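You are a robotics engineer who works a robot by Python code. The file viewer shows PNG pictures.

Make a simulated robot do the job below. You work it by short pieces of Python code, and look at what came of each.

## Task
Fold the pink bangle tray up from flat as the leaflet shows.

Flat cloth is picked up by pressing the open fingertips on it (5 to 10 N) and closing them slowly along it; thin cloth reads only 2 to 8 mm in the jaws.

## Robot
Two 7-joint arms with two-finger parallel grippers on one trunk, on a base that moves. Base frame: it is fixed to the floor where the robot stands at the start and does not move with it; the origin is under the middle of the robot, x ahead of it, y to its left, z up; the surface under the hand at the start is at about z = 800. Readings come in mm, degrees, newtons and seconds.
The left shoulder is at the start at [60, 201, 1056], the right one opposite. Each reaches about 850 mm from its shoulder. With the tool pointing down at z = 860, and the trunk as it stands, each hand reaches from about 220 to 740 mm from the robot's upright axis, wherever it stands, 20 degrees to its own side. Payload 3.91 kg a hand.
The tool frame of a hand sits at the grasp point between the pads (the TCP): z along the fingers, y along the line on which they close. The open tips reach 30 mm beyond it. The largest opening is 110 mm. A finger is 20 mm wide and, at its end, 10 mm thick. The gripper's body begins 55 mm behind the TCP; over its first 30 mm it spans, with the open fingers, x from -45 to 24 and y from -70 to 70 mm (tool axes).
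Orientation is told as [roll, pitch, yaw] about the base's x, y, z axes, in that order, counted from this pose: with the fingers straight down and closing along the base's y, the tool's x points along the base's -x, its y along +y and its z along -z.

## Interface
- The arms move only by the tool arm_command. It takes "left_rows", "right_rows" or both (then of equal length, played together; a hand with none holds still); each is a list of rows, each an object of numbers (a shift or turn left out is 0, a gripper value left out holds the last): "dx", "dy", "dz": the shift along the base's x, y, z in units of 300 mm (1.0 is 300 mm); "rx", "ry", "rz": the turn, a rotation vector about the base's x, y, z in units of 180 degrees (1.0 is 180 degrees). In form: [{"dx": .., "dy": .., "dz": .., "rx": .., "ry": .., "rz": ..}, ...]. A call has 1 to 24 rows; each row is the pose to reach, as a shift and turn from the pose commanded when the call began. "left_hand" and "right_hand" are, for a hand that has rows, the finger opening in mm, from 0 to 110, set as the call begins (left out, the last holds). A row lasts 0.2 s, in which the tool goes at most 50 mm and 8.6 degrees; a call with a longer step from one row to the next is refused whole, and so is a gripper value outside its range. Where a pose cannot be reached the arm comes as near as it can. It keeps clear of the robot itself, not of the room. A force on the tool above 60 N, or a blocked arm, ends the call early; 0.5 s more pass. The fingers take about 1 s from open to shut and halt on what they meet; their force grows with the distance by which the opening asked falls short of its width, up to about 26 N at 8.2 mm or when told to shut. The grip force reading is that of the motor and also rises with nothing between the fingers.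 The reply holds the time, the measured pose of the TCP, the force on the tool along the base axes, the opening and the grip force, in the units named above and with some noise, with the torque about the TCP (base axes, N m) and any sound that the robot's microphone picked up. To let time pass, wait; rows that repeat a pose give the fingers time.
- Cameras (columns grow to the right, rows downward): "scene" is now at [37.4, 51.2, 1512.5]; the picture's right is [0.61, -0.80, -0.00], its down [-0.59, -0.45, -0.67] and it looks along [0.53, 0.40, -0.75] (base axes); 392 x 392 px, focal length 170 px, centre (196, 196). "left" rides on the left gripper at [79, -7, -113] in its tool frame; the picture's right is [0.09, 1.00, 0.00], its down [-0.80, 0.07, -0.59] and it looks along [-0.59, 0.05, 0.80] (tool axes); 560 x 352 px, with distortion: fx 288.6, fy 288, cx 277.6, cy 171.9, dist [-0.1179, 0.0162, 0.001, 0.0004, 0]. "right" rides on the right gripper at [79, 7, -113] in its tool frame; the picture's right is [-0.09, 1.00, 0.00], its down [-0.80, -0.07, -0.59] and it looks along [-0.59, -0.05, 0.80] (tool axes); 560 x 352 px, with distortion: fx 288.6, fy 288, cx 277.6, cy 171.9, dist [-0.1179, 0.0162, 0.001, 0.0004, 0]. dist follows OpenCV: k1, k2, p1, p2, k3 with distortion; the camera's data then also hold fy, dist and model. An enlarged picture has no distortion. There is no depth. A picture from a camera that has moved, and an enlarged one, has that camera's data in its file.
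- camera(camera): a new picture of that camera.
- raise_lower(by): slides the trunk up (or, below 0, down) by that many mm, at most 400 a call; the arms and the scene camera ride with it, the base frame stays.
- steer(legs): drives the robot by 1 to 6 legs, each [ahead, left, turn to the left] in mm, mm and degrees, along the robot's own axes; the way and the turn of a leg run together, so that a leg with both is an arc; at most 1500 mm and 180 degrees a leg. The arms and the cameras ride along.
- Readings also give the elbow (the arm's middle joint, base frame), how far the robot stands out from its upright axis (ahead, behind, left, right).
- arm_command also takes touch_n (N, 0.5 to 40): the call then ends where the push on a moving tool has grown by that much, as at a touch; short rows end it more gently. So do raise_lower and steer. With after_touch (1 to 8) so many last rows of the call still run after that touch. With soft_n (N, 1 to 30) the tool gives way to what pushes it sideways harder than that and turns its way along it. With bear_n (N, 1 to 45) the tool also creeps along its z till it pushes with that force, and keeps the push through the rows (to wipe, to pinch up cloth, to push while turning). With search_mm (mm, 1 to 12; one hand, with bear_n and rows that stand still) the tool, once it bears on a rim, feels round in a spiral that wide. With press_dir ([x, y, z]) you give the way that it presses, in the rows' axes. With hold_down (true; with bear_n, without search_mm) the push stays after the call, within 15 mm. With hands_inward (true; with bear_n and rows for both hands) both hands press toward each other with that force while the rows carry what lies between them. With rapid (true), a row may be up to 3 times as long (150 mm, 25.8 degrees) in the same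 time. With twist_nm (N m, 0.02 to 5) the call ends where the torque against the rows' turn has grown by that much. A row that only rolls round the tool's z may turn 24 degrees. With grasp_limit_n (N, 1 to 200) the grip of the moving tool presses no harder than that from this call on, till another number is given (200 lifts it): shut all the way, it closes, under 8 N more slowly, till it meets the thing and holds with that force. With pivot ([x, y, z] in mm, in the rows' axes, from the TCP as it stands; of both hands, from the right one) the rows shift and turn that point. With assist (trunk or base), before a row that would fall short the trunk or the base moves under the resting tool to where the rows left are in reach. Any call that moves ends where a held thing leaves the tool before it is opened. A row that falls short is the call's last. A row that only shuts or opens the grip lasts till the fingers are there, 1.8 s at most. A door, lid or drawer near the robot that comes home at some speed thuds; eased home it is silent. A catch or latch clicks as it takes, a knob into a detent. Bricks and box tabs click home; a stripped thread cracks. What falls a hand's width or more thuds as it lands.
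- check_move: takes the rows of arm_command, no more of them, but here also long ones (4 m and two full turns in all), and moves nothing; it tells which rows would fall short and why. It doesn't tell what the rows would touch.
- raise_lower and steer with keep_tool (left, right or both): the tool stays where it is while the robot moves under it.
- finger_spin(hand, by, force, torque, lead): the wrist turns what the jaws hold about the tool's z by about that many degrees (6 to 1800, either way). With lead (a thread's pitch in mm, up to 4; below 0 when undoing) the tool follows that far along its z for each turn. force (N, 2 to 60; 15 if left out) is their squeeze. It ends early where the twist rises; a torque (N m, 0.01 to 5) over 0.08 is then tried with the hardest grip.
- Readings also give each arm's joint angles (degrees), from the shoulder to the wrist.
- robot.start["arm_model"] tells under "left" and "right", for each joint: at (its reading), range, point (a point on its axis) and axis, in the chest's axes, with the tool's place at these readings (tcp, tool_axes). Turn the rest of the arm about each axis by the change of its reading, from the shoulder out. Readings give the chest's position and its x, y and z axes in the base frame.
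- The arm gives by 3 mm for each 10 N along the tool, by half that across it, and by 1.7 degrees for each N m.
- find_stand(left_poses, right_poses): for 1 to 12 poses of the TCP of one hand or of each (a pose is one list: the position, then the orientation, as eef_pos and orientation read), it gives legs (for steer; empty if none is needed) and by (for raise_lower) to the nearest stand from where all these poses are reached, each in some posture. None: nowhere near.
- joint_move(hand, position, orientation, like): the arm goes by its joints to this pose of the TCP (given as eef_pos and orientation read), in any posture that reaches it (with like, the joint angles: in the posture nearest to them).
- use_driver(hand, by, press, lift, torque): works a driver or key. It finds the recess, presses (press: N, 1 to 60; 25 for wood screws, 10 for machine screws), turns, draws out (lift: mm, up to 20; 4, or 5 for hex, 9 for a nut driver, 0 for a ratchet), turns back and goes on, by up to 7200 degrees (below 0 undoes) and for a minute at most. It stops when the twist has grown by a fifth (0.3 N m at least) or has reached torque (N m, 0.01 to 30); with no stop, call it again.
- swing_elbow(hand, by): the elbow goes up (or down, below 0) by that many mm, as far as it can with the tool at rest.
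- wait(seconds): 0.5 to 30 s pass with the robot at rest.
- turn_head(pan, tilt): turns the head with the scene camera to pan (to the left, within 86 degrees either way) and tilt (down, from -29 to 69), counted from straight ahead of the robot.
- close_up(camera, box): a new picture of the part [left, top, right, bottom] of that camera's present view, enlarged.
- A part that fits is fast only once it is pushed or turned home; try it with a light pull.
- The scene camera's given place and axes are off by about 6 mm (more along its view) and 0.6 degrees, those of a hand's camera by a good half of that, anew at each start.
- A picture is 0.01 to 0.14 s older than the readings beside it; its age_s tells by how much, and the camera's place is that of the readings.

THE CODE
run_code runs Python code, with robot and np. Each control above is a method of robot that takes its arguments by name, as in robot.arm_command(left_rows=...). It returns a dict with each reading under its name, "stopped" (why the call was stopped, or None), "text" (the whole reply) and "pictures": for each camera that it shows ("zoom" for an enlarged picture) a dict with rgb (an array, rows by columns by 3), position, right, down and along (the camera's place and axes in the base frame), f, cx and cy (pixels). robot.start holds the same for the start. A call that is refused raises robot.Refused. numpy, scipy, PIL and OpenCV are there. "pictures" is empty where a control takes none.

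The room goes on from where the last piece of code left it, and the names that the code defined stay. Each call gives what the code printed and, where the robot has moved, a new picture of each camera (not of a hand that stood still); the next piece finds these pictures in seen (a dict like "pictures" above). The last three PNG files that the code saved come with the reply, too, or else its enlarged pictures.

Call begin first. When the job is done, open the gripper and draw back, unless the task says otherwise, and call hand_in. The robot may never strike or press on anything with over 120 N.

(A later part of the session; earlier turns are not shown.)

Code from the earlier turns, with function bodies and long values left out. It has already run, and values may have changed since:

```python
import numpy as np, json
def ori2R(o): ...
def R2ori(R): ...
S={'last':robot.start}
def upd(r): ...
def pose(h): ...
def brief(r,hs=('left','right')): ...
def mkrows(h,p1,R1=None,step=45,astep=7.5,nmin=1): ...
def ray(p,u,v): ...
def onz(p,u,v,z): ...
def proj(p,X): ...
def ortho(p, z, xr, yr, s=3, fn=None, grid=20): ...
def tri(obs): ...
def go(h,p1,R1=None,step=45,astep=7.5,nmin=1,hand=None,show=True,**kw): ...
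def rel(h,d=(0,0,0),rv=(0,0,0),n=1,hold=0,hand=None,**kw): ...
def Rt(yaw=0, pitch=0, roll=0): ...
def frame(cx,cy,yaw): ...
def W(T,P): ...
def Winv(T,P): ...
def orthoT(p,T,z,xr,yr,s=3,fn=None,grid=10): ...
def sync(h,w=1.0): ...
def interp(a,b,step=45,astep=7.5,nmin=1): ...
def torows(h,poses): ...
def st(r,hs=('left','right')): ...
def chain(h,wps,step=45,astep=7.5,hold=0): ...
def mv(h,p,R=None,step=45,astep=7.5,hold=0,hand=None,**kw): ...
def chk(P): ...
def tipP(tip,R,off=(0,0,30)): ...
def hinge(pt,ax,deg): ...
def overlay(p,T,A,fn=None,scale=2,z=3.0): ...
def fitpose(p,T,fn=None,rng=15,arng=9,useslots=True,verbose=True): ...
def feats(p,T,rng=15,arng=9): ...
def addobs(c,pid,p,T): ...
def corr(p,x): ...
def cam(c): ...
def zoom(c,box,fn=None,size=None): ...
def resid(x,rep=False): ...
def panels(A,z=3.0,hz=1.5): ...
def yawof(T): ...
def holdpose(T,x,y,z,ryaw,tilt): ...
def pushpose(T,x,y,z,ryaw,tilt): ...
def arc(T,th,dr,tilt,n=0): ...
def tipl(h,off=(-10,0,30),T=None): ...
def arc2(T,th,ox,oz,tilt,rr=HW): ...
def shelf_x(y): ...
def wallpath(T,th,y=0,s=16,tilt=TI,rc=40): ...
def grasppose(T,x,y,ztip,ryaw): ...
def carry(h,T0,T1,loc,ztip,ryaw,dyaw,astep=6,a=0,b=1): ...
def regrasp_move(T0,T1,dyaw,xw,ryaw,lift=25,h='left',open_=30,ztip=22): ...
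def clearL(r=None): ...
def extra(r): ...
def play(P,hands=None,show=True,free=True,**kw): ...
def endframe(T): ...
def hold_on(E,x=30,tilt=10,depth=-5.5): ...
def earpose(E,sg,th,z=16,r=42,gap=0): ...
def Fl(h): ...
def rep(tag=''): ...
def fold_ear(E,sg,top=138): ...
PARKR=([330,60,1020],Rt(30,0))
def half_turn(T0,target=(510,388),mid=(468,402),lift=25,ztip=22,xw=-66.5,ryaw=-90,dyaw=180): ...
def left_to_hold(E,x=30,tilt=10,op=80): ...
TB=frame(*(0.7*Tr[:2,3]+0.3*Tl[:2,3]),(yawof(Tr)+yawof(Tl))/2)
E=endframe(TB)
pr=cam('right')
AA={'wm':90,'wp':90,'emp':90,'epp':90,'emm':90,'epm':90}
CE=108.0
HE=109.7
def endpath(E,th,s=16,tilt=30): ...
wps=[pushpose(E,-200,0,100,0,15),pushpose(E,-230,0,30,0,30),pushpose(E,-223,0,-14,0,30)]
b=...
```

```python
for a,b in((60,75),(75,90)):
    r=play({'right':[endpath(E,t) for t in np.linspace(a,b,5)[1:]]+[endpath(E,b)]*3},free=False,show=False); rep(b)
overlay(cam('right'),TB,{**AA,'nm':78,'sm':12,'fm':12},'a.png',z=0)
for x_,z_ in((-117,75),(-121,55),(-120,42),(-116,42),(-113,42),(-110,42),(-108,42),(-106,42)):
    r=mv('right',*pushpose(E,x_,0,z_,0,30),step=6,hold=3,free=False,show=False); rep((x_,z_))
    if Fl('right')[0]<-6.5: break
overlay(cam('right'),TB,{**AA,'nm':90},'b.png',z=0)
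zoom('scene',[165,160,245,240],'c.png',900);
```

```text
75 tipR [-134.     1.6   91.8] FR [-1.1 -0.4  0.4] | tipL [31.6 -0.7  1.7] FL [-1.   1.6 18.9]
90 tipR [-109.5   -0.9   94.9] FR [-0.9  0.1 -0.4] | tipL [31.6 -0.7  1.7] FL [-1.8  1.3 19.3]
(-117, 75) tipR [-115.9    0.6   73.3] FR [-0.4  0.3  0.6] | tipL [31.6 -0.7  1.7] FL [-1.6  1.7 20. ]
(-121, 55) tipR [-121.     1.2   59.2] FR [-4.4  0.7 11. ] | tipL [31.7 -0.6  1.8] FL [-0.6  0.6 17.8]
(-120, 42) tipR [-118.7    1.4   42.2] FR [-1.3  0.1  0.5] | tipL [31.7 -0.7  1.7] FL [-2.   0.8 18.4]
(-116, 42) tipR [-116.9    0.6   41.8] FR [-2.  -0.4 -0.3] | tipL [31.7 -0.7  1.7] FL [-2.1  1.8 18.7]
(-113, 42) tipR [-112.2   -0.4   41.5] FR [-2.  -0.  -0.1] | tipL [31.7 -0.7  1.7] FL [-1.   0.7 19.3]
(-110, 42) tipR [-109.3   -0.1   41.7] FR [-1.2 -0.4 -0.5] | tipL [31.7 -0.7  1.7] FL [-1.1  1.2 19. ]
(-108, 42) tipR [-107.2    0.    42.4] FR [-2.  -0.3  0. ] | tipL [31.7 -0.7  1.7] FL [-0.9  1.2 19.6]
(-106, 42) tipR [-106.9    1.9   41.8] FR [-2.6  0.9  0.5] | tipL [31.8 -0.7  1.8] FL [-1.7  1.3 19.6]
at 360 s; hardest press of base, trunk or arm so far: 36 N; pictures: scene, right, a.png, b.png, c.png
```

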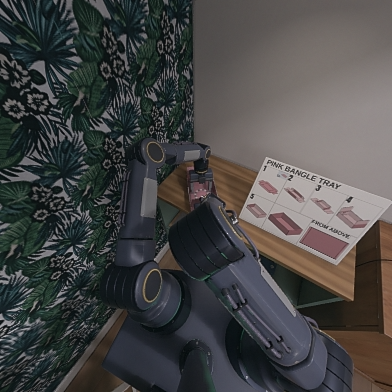

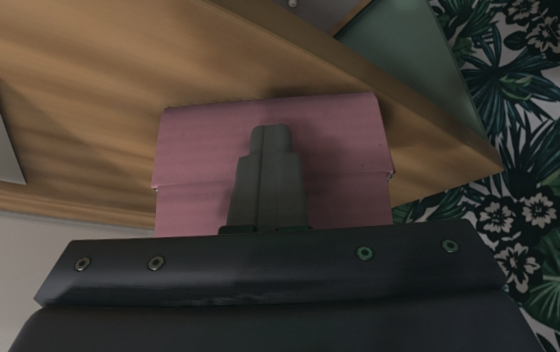

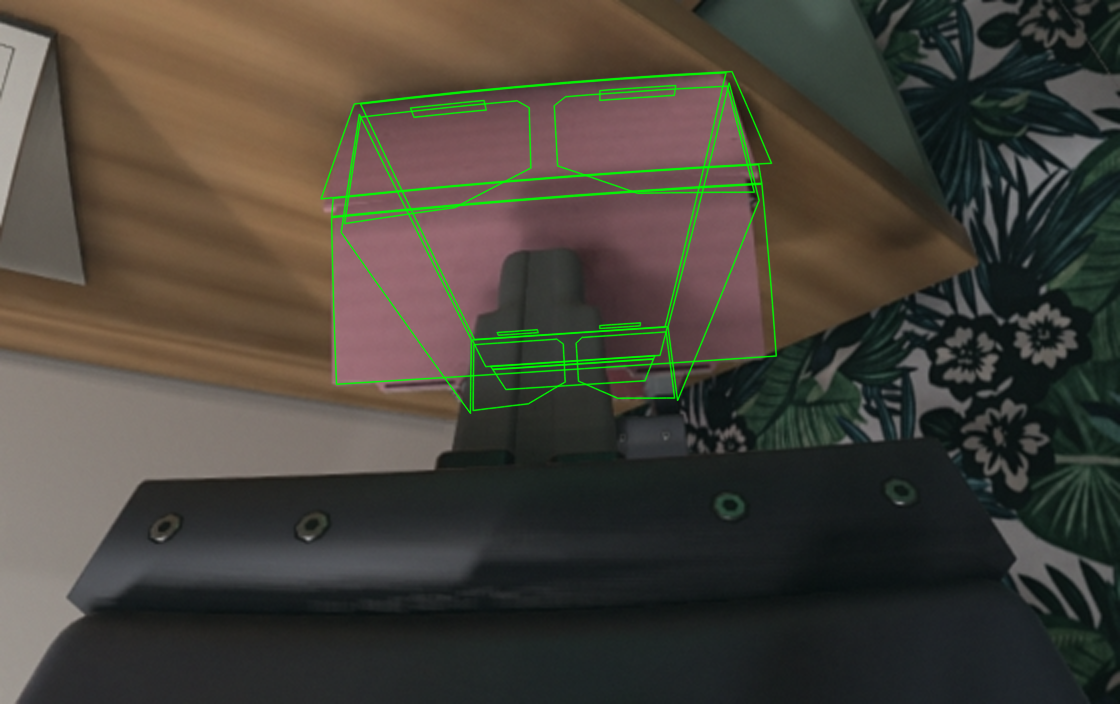

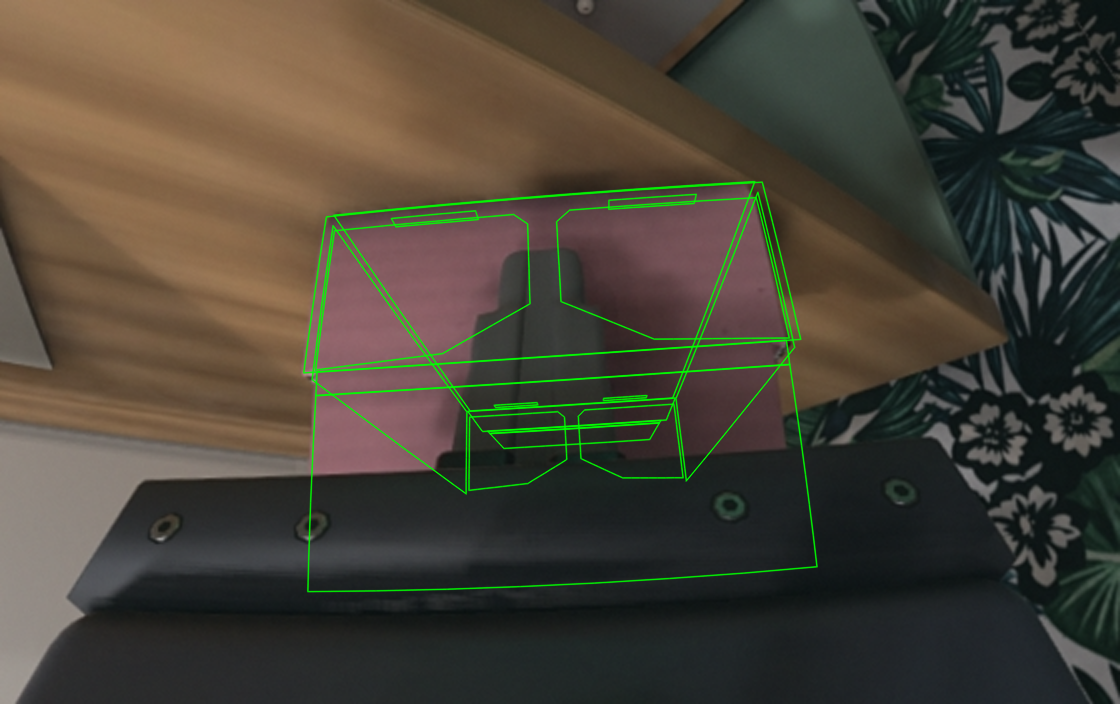

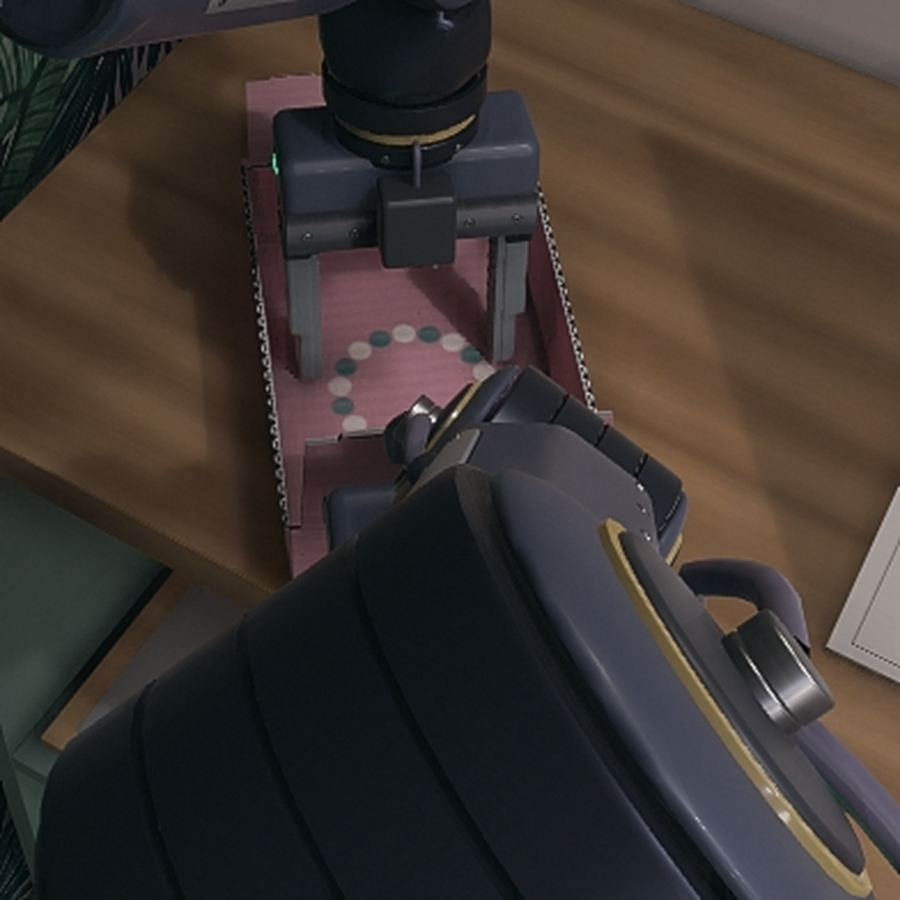

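```python
for x_,z_ in((-104.5,42),(-103,42),(-101.5,42)):
    r=mv('right',*pushpose(E,x_,0,z_,0,30),step=6,hold=3,free=False,show=False); rep((x_,z_))
    if Fl('right')[0]<-4.8: break
r=play({'right':chain('right',[pushpose(E,-125,0,38,0,30),pushpose(E,-165,0,30,0,35),pushpose(E,-205,0,45,0,35)],step=10)},free=False); rep()
r=mv('right',*pushpose(E,-215,0,130,0,20))
# side view from the front left
R=Rt(yawof(E)-90,-15)
P=chain('right',[(W(E,[-190,20,200]),Rt(yawof(E)-45,0)),(W(E,[-150,50,170]),R)],hold=2)
print(chk({'right':P}))
```

```text
(-104.5, 42) tipR [-106.6    1.9   41.8] FR [-6.8  0.2  0.7] | tipL [31.9 -0.7  1.8] FL [-0.3  1.  18.6]
R [343.8, 226.3, 863.4] [0.2, -34.9, 44.7] F [-0.9, 0.8, 0.2] T [0.02, 0.01, 0.02] gap 0.0 err [-0.7 -0.2 -0.4] elb [ 260.   25. 1320.]
 tipR [-205.7    0.5   44.5] FR [-0.1  1.2  0.2] | tipL [31.9 -0.7  1.8] FL [-2.   1.5 19.5]
R [339.9, 224.3, 954.8] [-0.2, -20.0, 44.6] F [1.0, 0.2, -0.1] T [-0.01, -0.01, 0.01] gap 0.0 err [-1.2  0.6  0. ] elb [ 272.  -61. 1354.]
right hand would fall short: row 14, 15, 16 (row 14: the arm would meet the other arm; short by 7.0 mm and 5.0 degrees; the last pose is in reach with the trunk moved by 50.0 mm; with assist the robot looks for a place from which the rows are in reach)
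at 365 s; hardest press of base, trunk or arm so far: 36 N; pictures: scene, right
```

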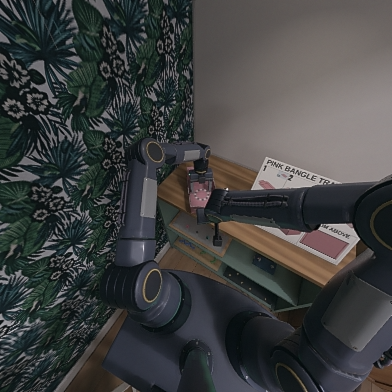

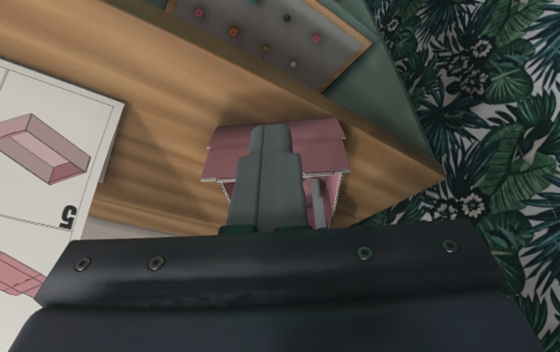

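```python
for sgn in (-1,1):
    R=Rt(yawof(E)+90*sgn)
    print(sgn,chk({'right':[(W(E,[-190,0,200]),Rt(yawof(E)+45*sgn,0)),(W(E,[-150,0,190]),R),(W(E,[-90,0,130]),R),(W(E,[-80,0,45]),R)]}))
R=Rt(yawof(E)+90,-10)
P=chain('right',[(W(E,[-190,-20,200]),Rt(yawof(E)+45,0)),(W(E,[-150,-60,170]),R)],hold=2)
print(chk({'right':P}))
r=play({'right':P},{'right':100}); print(r['right_joint angles'])
robot.wait(seconds=0.5)
pr=cam('right'); overlay(pr,TB,{**AA,'nm':52,'sm':3,'fm':3},'a.png',z=1.5);
```

```text
-1 every row is in reach
1 every row is in reach
every row is in reach
R [442.7, 241.9, 968.9] [0.4, -10.1, 134.8] F [0.3, 0.9, 0.2] T [0.02, 0.0, 0.0] gap 99.8 err [-0.9  1.1 -0.8] elb [ 407.  -79. 1248.]
[-10.7, 55.8, 39.1, 79.9, -39.9, 70.1, -58.9]
at 370 s; hardest press of base, trunk or arm so far: 36 N; pictures: scene, right, a.png
```

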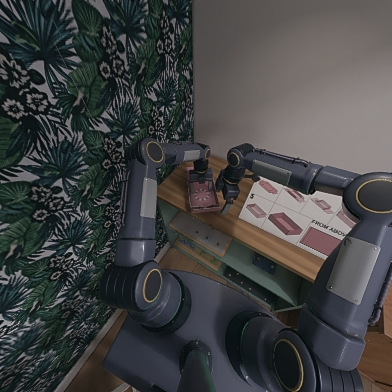

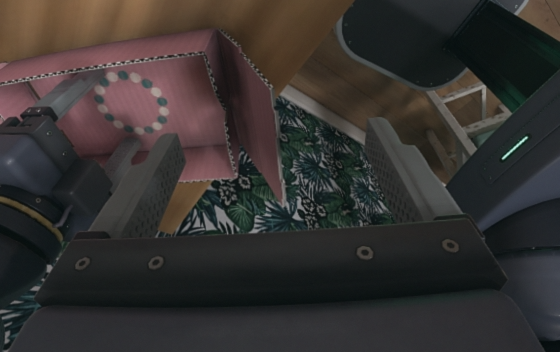

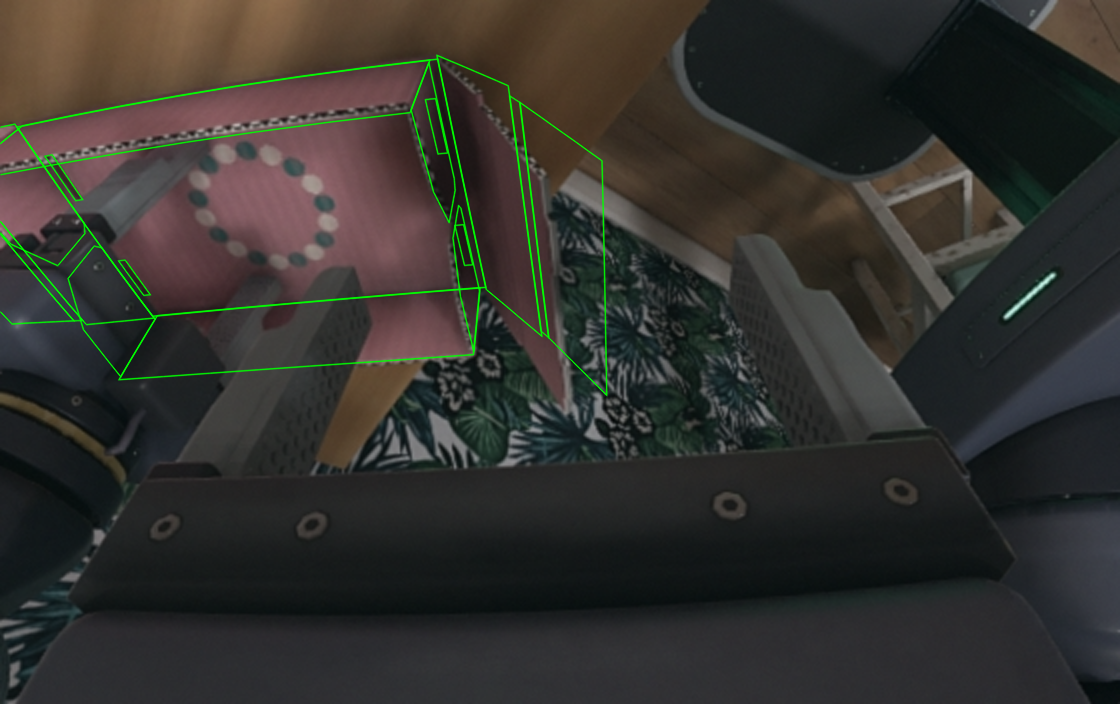

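```python
r=play({'right':chain('right',[(W(E,[-200,-80,230]),Rt(90)),PARKR])},{'right':0})
r=mv('left',*holdpose(E,30,0,20,-180,10),step=8,show=False)
r=mv('left',*holdpose(E,30,0,90,-180,10),step=25,hold=2)
TB=fitpose(cam('left'),TB)
TB=half_turn(TB,mid=(472,400))
TB=fitpose(cam('left'),TB); E=endframe(TB)
overlay(cam('left'),TB,{**AA,'np':66},'a.png',z=1.5);
```

```text
R [330.0, 60.0, 1019.7] [0.0, -0.3, 29.9] F [-0.1, 0.4, 0.9] T [-0.03, -0.03, 0.03] gap 0.0 err [ 0.   0.  -0.2] elb [ 238. -198. 1372.]
L [526.1, 404.6, 920.4] [-0.2, -10.1, -135.1] F [0.9, 0.5, -0.3] T [-0.03, 0.01, -0.02] gap 79.7 err [-0.1 -1.4 -0.7] elb [ 257.  427. 1229.]
  clear 116
fit [510.4 387.7] -45.42 n 18 slots 1 res 0.34 scale 1.0017 flip 0
L [462.6, 436.3, 907.4] [0.1, -0.1, -135.4] F [0.7, 0.0, -0.9] T [0.0, -0.01, 0.0] gap 34.6 err [-0.9  1.  -2. ] elb [ 196.  441. 1273.]
  clear 95
gap 2.5 15.8
L [425.2, 448.2, 875.5] [0.1, 0.0, -135.4] F [0.0, 0.0, -0.5] T [0.04, 0.0, -0.01] gap 2.5 err [-0.1  0.6 -1.1] elb [ 179.  452. 1279.]
  clear 82
L [519.1, 352.8, 876.5] [-0.1, 0.3, 44.4] F [0.6, 0.6, -0.1] T [-0.03, -0.04, -0.01] gap 2.5 err [ 0.3  0.1 -0.4] elb [ 279.  300. 1277.]
  clear 245
L [555.8, 340.6, 852.6] [0.2, 0.0, 44.4] F [1.1, 0.3, -0.2] T [-0.02, 0.02, 0.02] gap 2.5 err [-0.7 -0.   0.5] elb [ 302.  292. 1243.]
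  clear 256
L [554.0, 341.7, 938.5] [0.2, 0.1, 44.7] F [0.2, 0.4, -0.2] T [0.02, -0.01, -0.02] gap 30.3 err [-2.   0.8 -1.1] elb [ 276.  292. 1281.]
  clear 253
fit [510.7 385. ] -45.07 n 17 slots 1 res 0.39 scale 0.9972 flip 1
at 398 s; hardest press of base, trunk or arm so far: 36 N; pictures: scene, right, left, a.png
```

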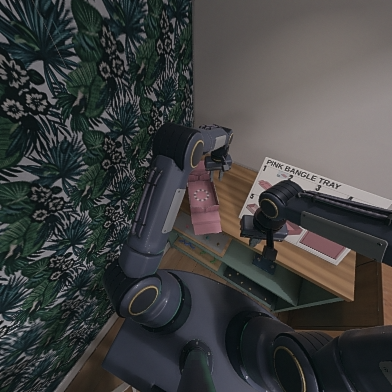

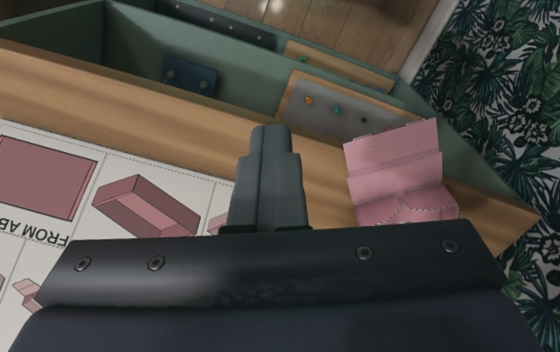

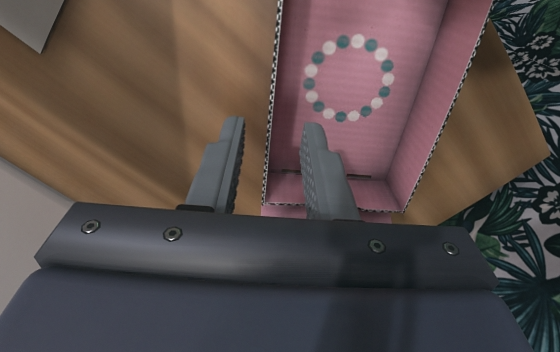

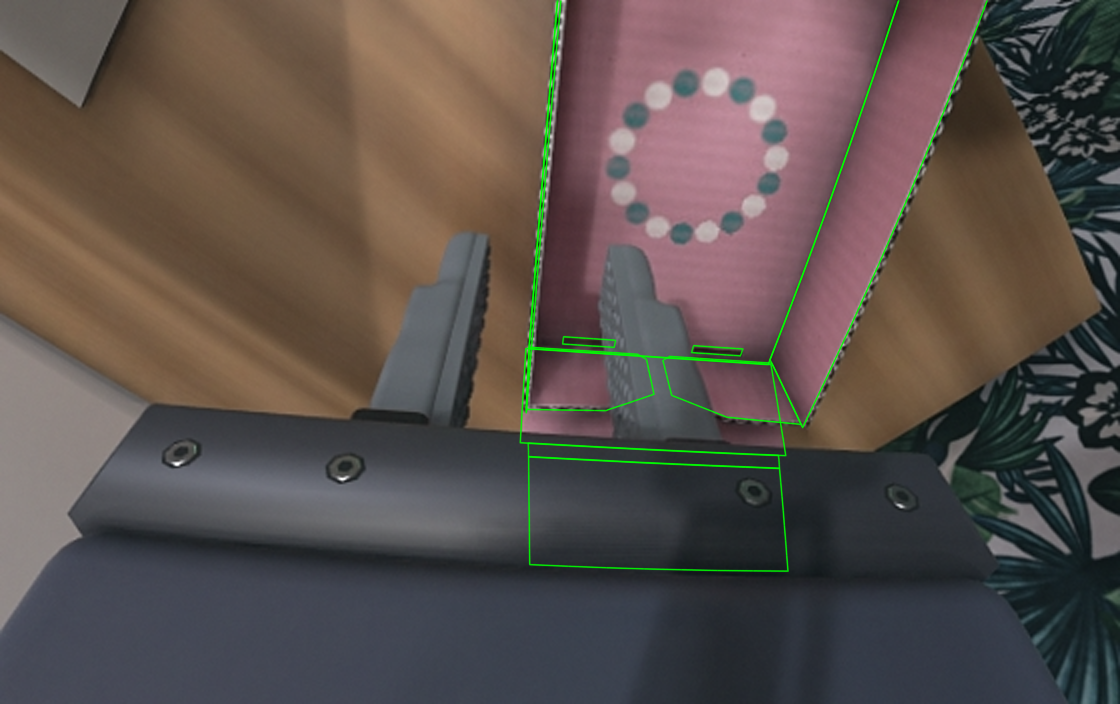

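```python
Ta=TB
r=left_to_hold(E,x=48,tilt=5)
Tl=fitpose(cam('left'),TB)
TB=frame(*(0.5*Ta[:2,3]+0.5*Tl[:2,3]),(yawof(Ta)+yawof(Tl))/2); E=endframe(TB)
hold_on(E,48,5,-6)
wps=[pushpose(E,-215,-20,120,0,15),pushpose(E,-232,0,30,0,30),pushpose(E,-224,0,-14,0,30)]
print(chk({'right':wps+[endpath(E,t) for t in range(0,110,10)]}))
r=play({'right':chain('right',wps[:1],step=35,hold=2)},{'right':0})
pr=cam('right'); overlay(pr,TB,{**AA,'np':66},'a.png',z=1.5)
zoom('scene',[165,140,245,220],'c.png',900);
```

```text
L [540.0, 414.2, 940.8] [-0.2, -5.2, -135.1] F [0.0, 0.5, 1.5] T [-0.01, 0.02, 0.01] gap 80.2 err [0.4 0.4 0. ] elb [ 254.  417. 1237.]
  clear 126
fit [507.4 387. ] -45.13 n 19 slots 2 res 0.39 scale 1.0007 flip 1
L [538.2, 414.4, 832.5] [0.0, -4.8, -134.9] F [-0.4, -0.5, 16.3] T [0.1, -0.05, -0.01] gap 80.2 err [ 0.3 -0.3  7.7] elb [ 276.  425. 1193.]
  clear 120
every row is in reach
R [357.9, 207.9, 944.6] [-0.1, -14.9, 45.0] F [-0.4, -0.5, 0.2] T [0.01, 0.03, -0.01] gap 0.0 err [-0.5  0.1 -1.3] elb [ 308.  -74. 1340.]
at 409 s; hardest press of base, trunk or arm so far: 36 N; pictures: scene, right, left, a.png, c.png
```

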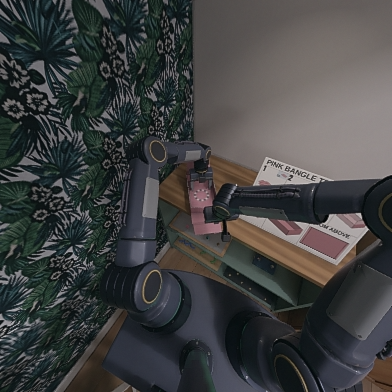

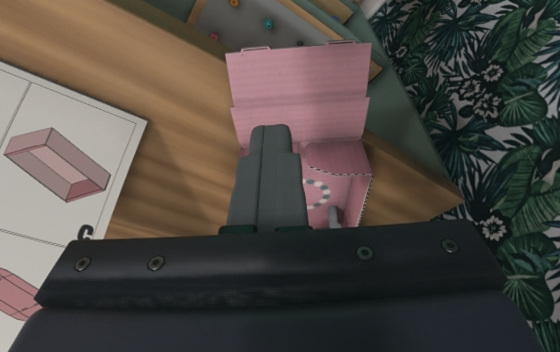

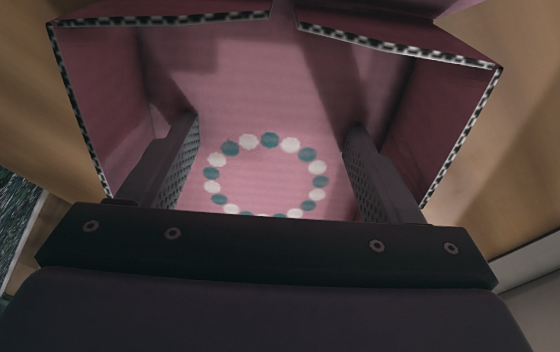

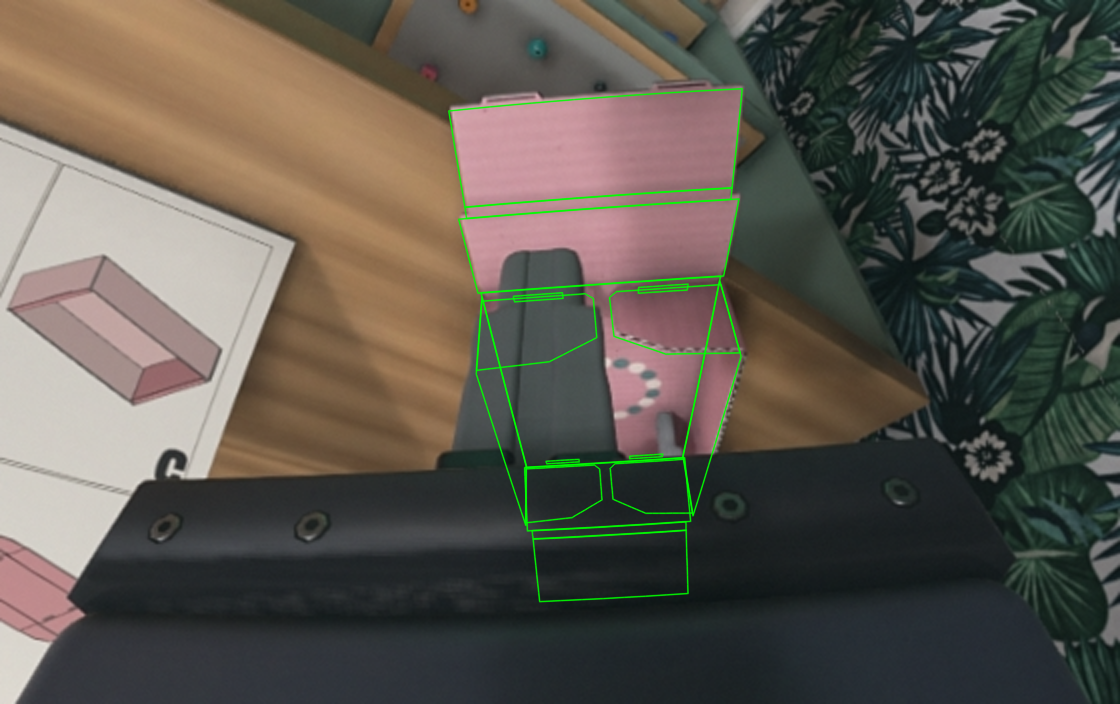

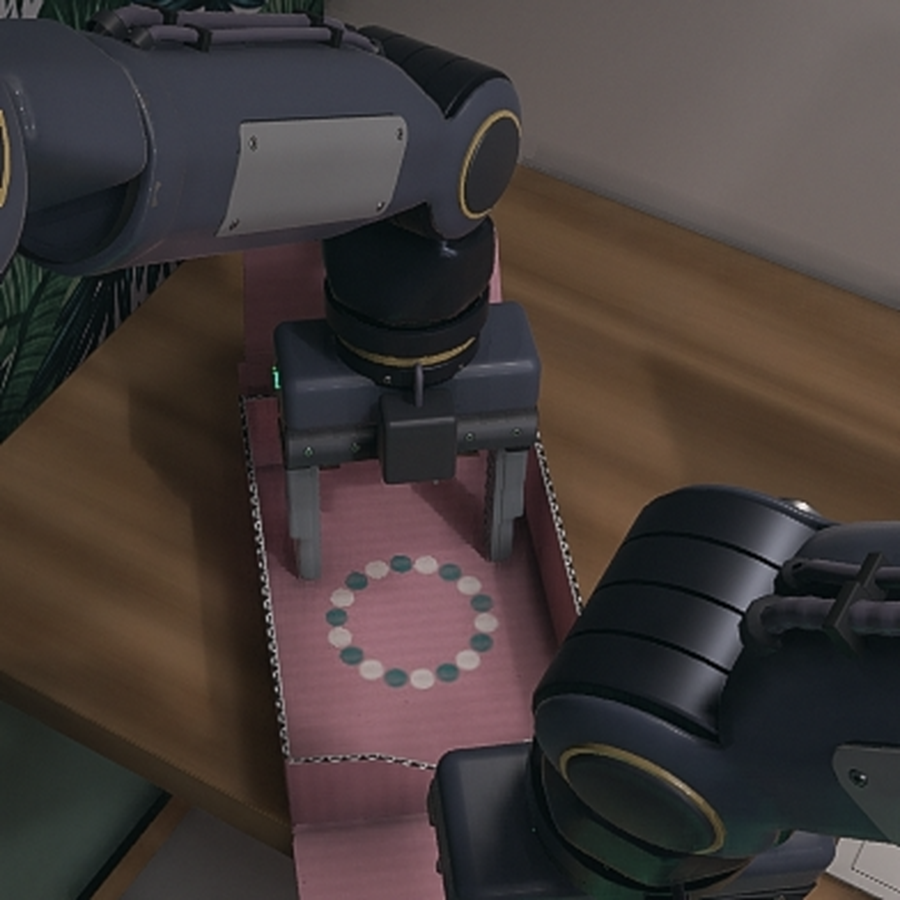

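```python
r=play({'right':chain('right',wps[1:2],step=30,hold=1)},show=False)
r=mv('right',*wps[2],step=10,hold=1,show=False); rep()
assert np.linalg.norm(Fl('right'))<3
r=play({'right':chain('right',[endpath(E,0)],step=4,hold=1)},free=False,show=False); rep(0)
for a,b in((0,16),(16,45),(45,75),(75,92),(92,100)):
    r=play({'right':[endpath(E,t) for t in np.linspace(a,b,7)[1:]]+[endpath(E,b)]*2},free=False,show=False); rep(b)
    assert np.linalg.norm(Fl('right'))<9
overlay(cam('right'),TB,{**AA,'nm':90,'sm':12,'fm':10,'np':66},'a.png',z=0)
r=play({'right':[endpath(E,t) for t in (94,86,78,70,62,54)]},free=False,show=False)
r=mv('right',*pushpose(E,-210,0,135,0,20))
RS=Rt(yawof(E)+90)
P=chain('right',[(W(E,[-200,-20,200]),Rt(yawof(E)+45,0)),(W(E,[-150,-40,175]),RS)],hold=2)
r=play({'right':P},{'right':50}); robot.wait(seconds=0.5)
pr=cam('right'); overlay(pr,TB,{**AA,'nm':66,'np':66},'b.png',z=1.5);
```

```text
tipR [-223.5   -0.8  -13.9] FR [-0.1 -0.2 -0.1] | tipL [48.2 -0.3  1.8] FL [-2.2 -0.4 16.1]
0 tipR [-210.3    0.2  -13.7] FR [-1.1  0.5  0.5] | tipL [48.2 -0.3  1.8] FL [-1.6  0.4 16.3]
16 tipR [-206.7   -0.8   17.1] FR [-2.9  0.8 -0.6] | tipL [48.2 -0.4  1.8] FL [-0.8 -0.1 16.8]
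45 tipR [-180.2   -0.5   64.5] FR [-0.6 -0.4  0. ] | tipL [48.2 -0.4  1.8] FL [-1.3  0.1 16.3]
75 tipR [-134.1   -2.    91.9] FR [-0.9 -0.6  0.1] | tipL [48.2 -0.4  1.8] FL [-1.1  0.3 16.7]
92 tipR [-107.     1.1   95.6] FR [-1.  -0.1  1. ] | tipL [48.2 -0.4  1.8] FL [-1.1  0.1 16.4]
100 tipR [-94.   -0.2  94.4] FR [-3.1 -0.   0.6] | tipL [48.4 -0.3  1.8] FL [-1.8 -0.6 16. ]
R [346.1, 224.6, 959.6] [0.1, -20.2, 45.1] F [-0.3, 0.9, -0.5] T [0.01, -0.04, -0.02] gap 0.0 err [-0.2  0.5 -0.1] elb [ 280.  -62. 1353.]
R [431.9, 252.0, 974.7] [0.5, 0.1, 134.9] F [0.3, 0.2, 0.1] T [0.01, -0.02, 0.0] gap 50.0 err [ 0.6  0.2 -0.2] elb [ 392.  -48. 1262.]
at 428 s; hardest press of base, trunk or arm so far: 36 N; pictures: scene, right, a.png, b.png
```

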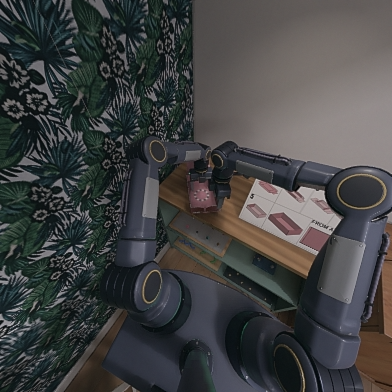

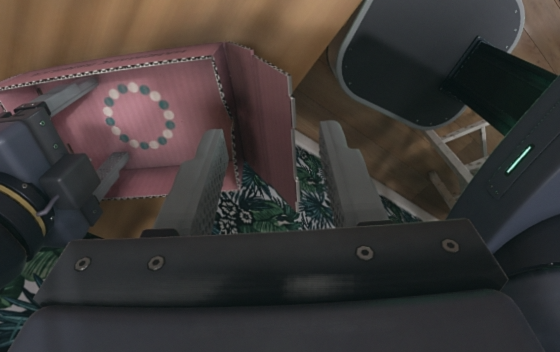

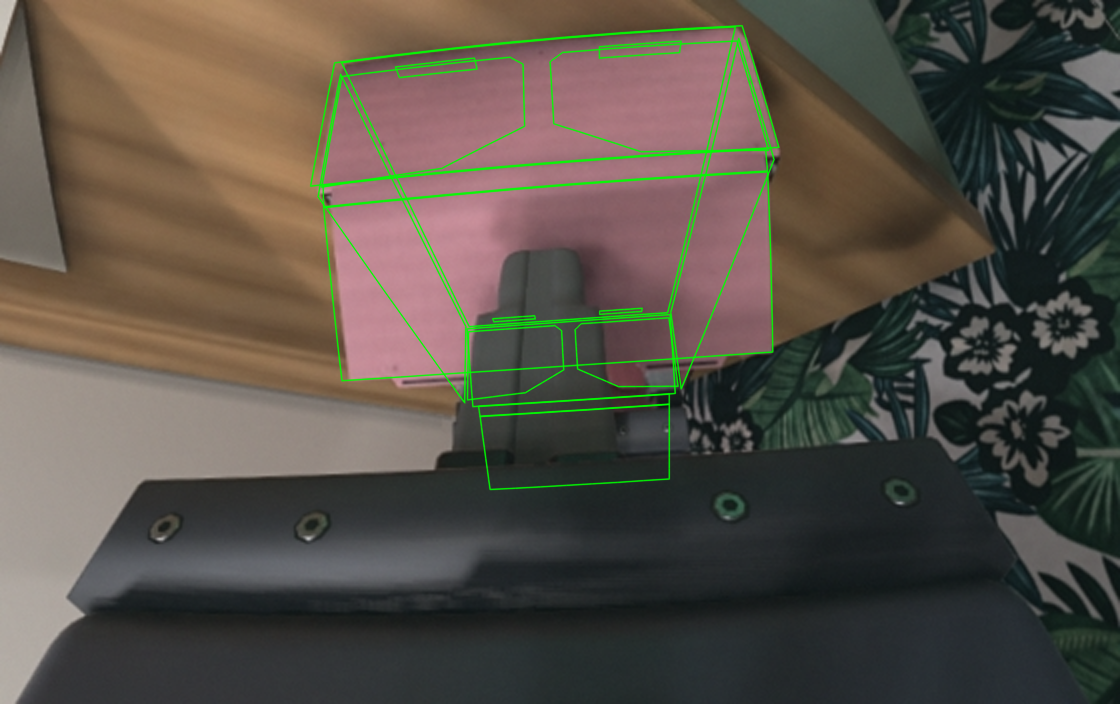

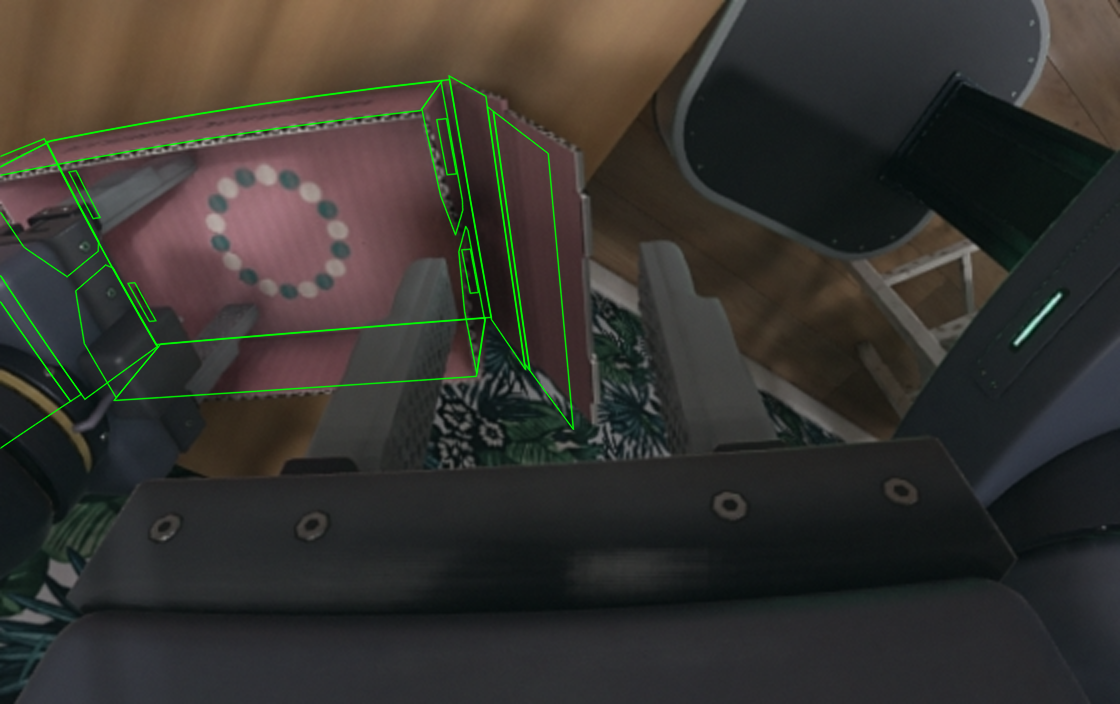

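```python
G={'g':50}
def strad(xI,z,g=None,y=0):
    g=G['g'] if g is None else g
    return (W(E,[xI-g/2,y,z+30]),Rt(yawof(E)+90))
def srep(tag=''):
    r=S['last']; p,R=pose('right'); t=Winv(E,p+R@[0,0,30]); g=r['right_finger_gap']
    print(tag,'xI',round(t[0]+g/2,1),'xO',round(t[0]-g/2,1),'y',round(t[1],1),'z',round(t[2],1),'gap',g,'gf',r['right_gripper_force'],'FR',Fl('right').round(1),'FL',Fl('left').round(1))
def ph2(phi,r_=42):
    t=np.radians(phi); return strad(-106+r_*np.sin(t)-1.5*np.cos(t)-9+phi/90*3,57+r_*np.cos(t)+1.5*np.sin(t))
full=[strad(-192,125),strad(-192,82),strad(-150,90),strad(-120,98)]+[ph2(p) for p in range(0,91,15)]+[strad(-70,40),strad(-70,22),strad(-99,10,10)]
print(chk({'right':full}))
r=play({'right':chain('right',full[:2],step=25,hold=1)},show=False); srep()
r=play({'right':chain('right',full[2:4]+[ph2(0)],step=10,hold=2)},free=False,show=False); srep()
for a,b in((0,20),(20,40),(40,60)):
    r=play({'right':[ph2(t) for t in np.linspace(a,b,5)[1:]]+[ph2(b)]*3},free=False,show=False); srep(b)
    assert np.linalg.norm(Fl('right'))<12
overlay(cam('right'),TB,{**AA,'nm':91,'sm':35,'fm':25,'np':66},'a.png',z=1.5)
zoom('scene',[175,170,235,230],'c.png',900);
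```

```text
every row is in reach
 xI -192.9 xO -242.9 y -1.0 z 83.3 gap 50.0 gf 0.0 FR [ 0.7  0.1 -0.3] FL [-1.4 -0.  16.4]
 xI -117.7 xO -167.3 y 0.0 z 98.6 gap 49.6 gf 0.1 FR [-1.6 -0.7 -0.7] FL [-0.6 -0.1 16.2]
20 xI -101.6 xO -151.1 y 0.1 z 97.4 gap 49.5 gf 0.0 FR [-2.  -0.4 -0.8] FL [-1.4 -0.3 15.8]
40 xI -87.7 xO -136.8 y -0.8 z 90.8 gap 49.1 gf 0.0 FR [-3.1 -0.  -0.5] FL [-0.1  1.8 15.3]
60 xI -78.2 xO -127.3 y -1.3 z 79.8 gap 49.1 gf 0.0 FR [-3.7  0.6  1.1] FL [-0.1 -0.1 16.3]
at 437 s; hardest press of base, trunk or arm so far: 36 N; pictures: scene, right, a.png, c.png
```

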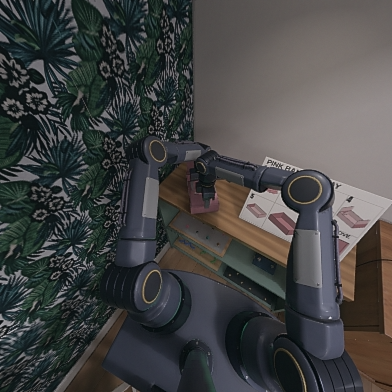

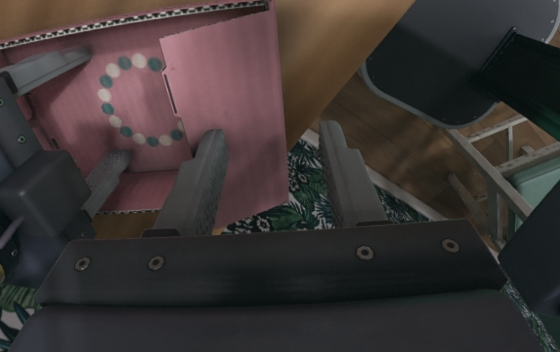

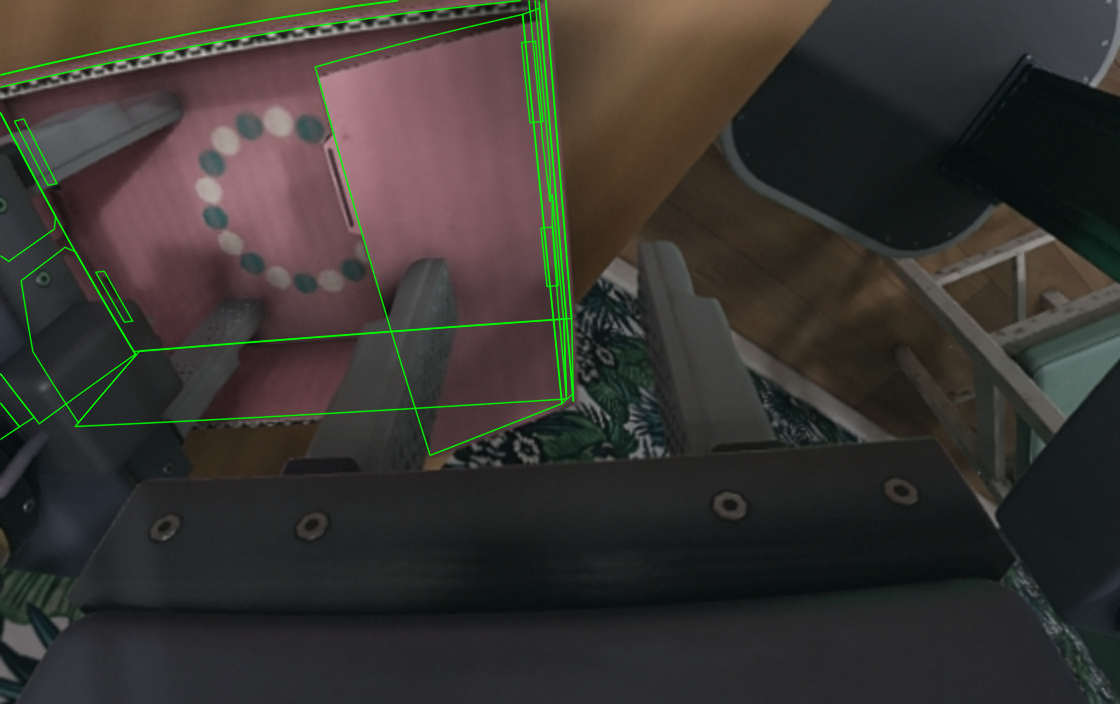

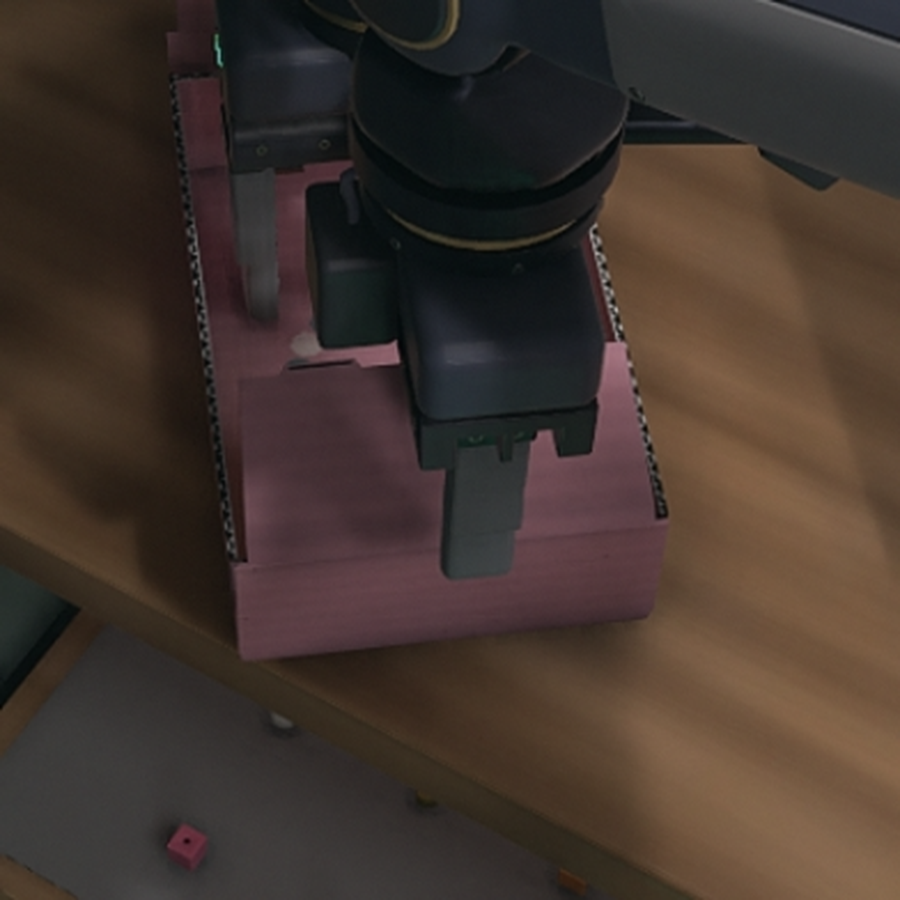

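```python
for a,b in((60,75),(75,90)):
    r=play({'right':[ph2(t) for t in np.linspace(a,b,4)[1:]]+[ph2(b)]*3},free=False,show=False); srep(b)
    assert np.linalg.norm(Fl('right'))<12
for z_ in (53,47,41):
    r=mv('right',*strad(-69,z_),step=3,hold=3,free=False,show=False); srep(z_)
    if np.linalg.norm(Fl('right'))>12: break
overlay(cam('right'),TB,{**AA,'nm':91,'sm':90,'fm':25,'np':66},'a.png',z=1.5)
zoom('scene',[175,170,235,230],'c.png',900);
```

```text
75 xI -72.2 xO -121.6 y -1.1 z 70.6 gap 49.4 gf 0.0 FR [-1.8 -1.2  1.1] FL [ 0.  -0.8 15.7]
90 xI -69.1 xO -118.6 y -1.1 z 61.0 gap 49.5 gf 0.1 FR [-0.4 -0.4  1.9] FL [-1.1  0.1 16.3]
53 xI -69.2 xO -118.6 y -0.3 z 53.7 gap 49.4 gf 0.0 FR [-0.4 -0.4  2.8] FL [-0.1 -0.7 15.3]
47 xI -70.0 xO -119.5 y -1.0 z 47.2 gap 49.5 gf 0.1 FR [-0.6 -0.8  2.3] FL [-0.3  1.1 18.4]
41 xI -69.2 xO -118.9 y -0.4 z 41.6 gap 49.7 gf 0.0 FR [0.3 1.4 2. ] FL [-0.2  0.6 17.6]
at 443 s; hardest press of base, trunk or arm so far: 36 N; pictures: scene, right, a.png, c.png
```

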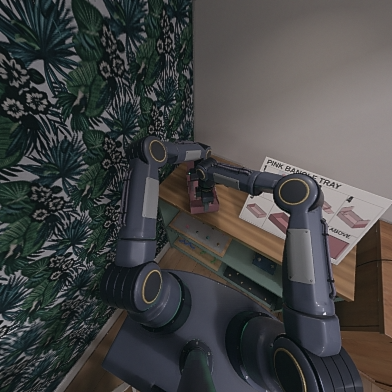

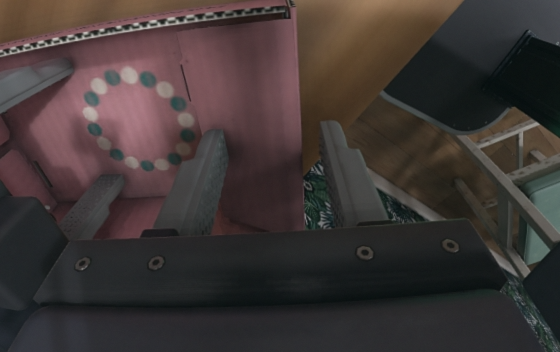

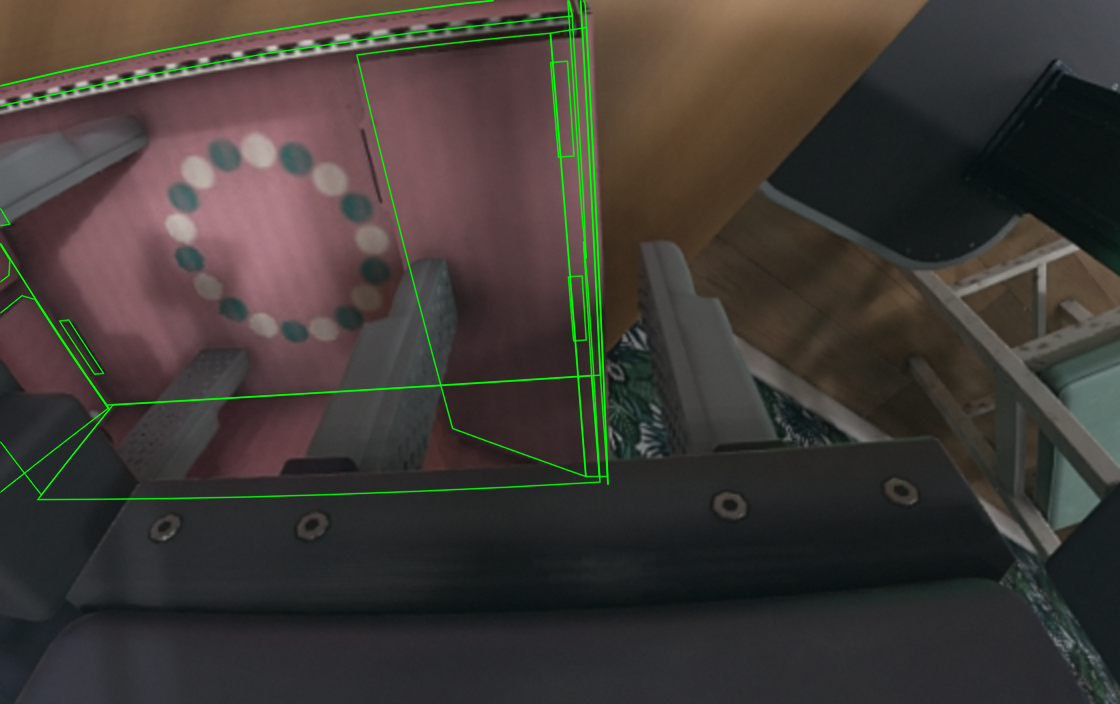

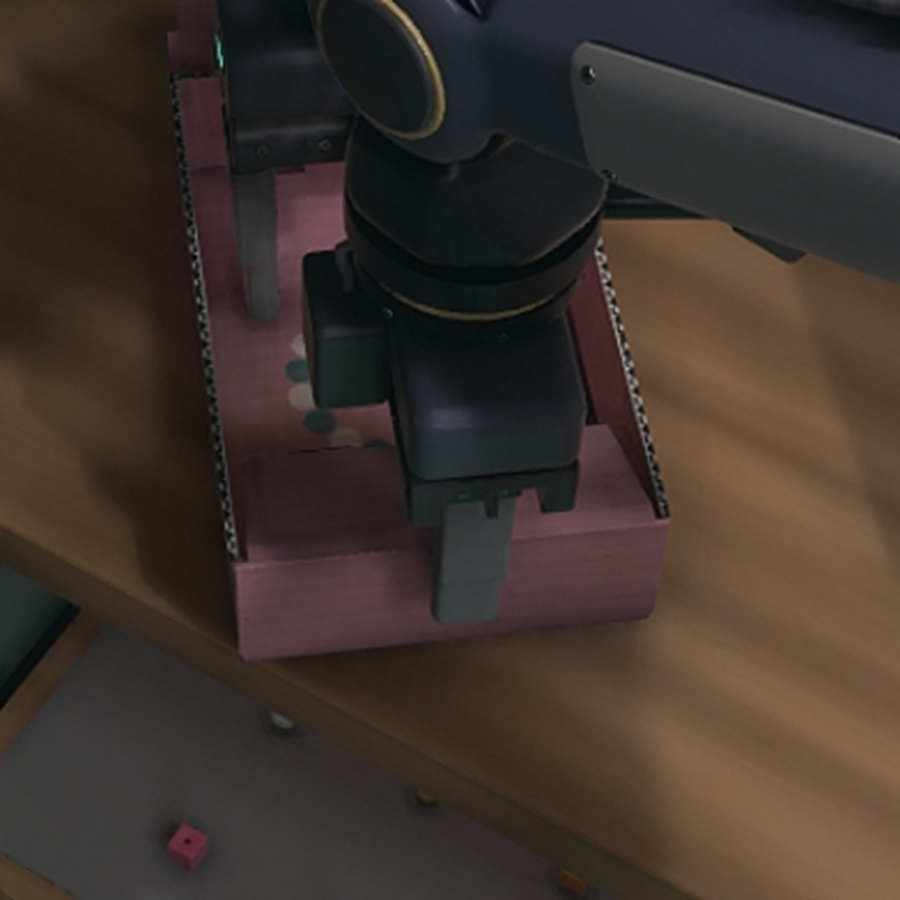

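```python
def sq(xO,z,g,**kw):
    G['g']=g
    r=mv('right',*strad(xO+g,z,g),step=3,hold=4,hand=g,free=False,show=False,**kw); srep((xO,z,g)); return r
for xO,z_,g in((-112,41,42),(-111,30,42),(-110,26,36),(-109.5,22,30),(-109.5,20,24)):
    r=sq(xO,z_,g)
    if np.linalg.norm(Fl('right'))>12: break
overlay(cam('right'),TB,{**AA,'nm':91,'sm':90,'fm':65,'np':66},'a.png',z=1.5)
zoom('scene',[175,170,235,230],'c.png',900);
```

```text
(-112, 41, 42) xI -68.2 xO -110.6 y -1.7 z 42.0 gap 42.4 gf 1.4 FR [ 0.8 -0.7  1.9] FL [-0.4  2.  18.3]
(-111, 30, 42) xI -68.9 xO -110.8 y 0.9 z 31.2 gap 41.9 gf 0.1 FR [-0.1 -0.8  4.2] FL [ 0.2  2.1 17.8]
(-110, 26, 36) xI -74.0 xO -110.2 y 1.3 z 27.0 gap 36.2 gf 0.7 FR [-0.8  0.7  3.5] FL [ 0.6  1.  18.9]
(-109.5, 22, 30) xI -78.9 xO -108.7 y 0.2 z 22.9 gap 29.8 gf 1.4 FR [1.  2.  2.9] FL [-0.6  0.6 18.9]
(-109.5, 20, 24) xI -84.6 xO -109.3 y 1.6 z 19.3 gap 24.7 gf 1.9 FR [ 2.5 -0.9 -0.3] FL [-1.3  2.  18.1]
at 450 s; hardest press of base, trunk or arm so far: 36 N; pictures: scene, right, a.png, c.png
```

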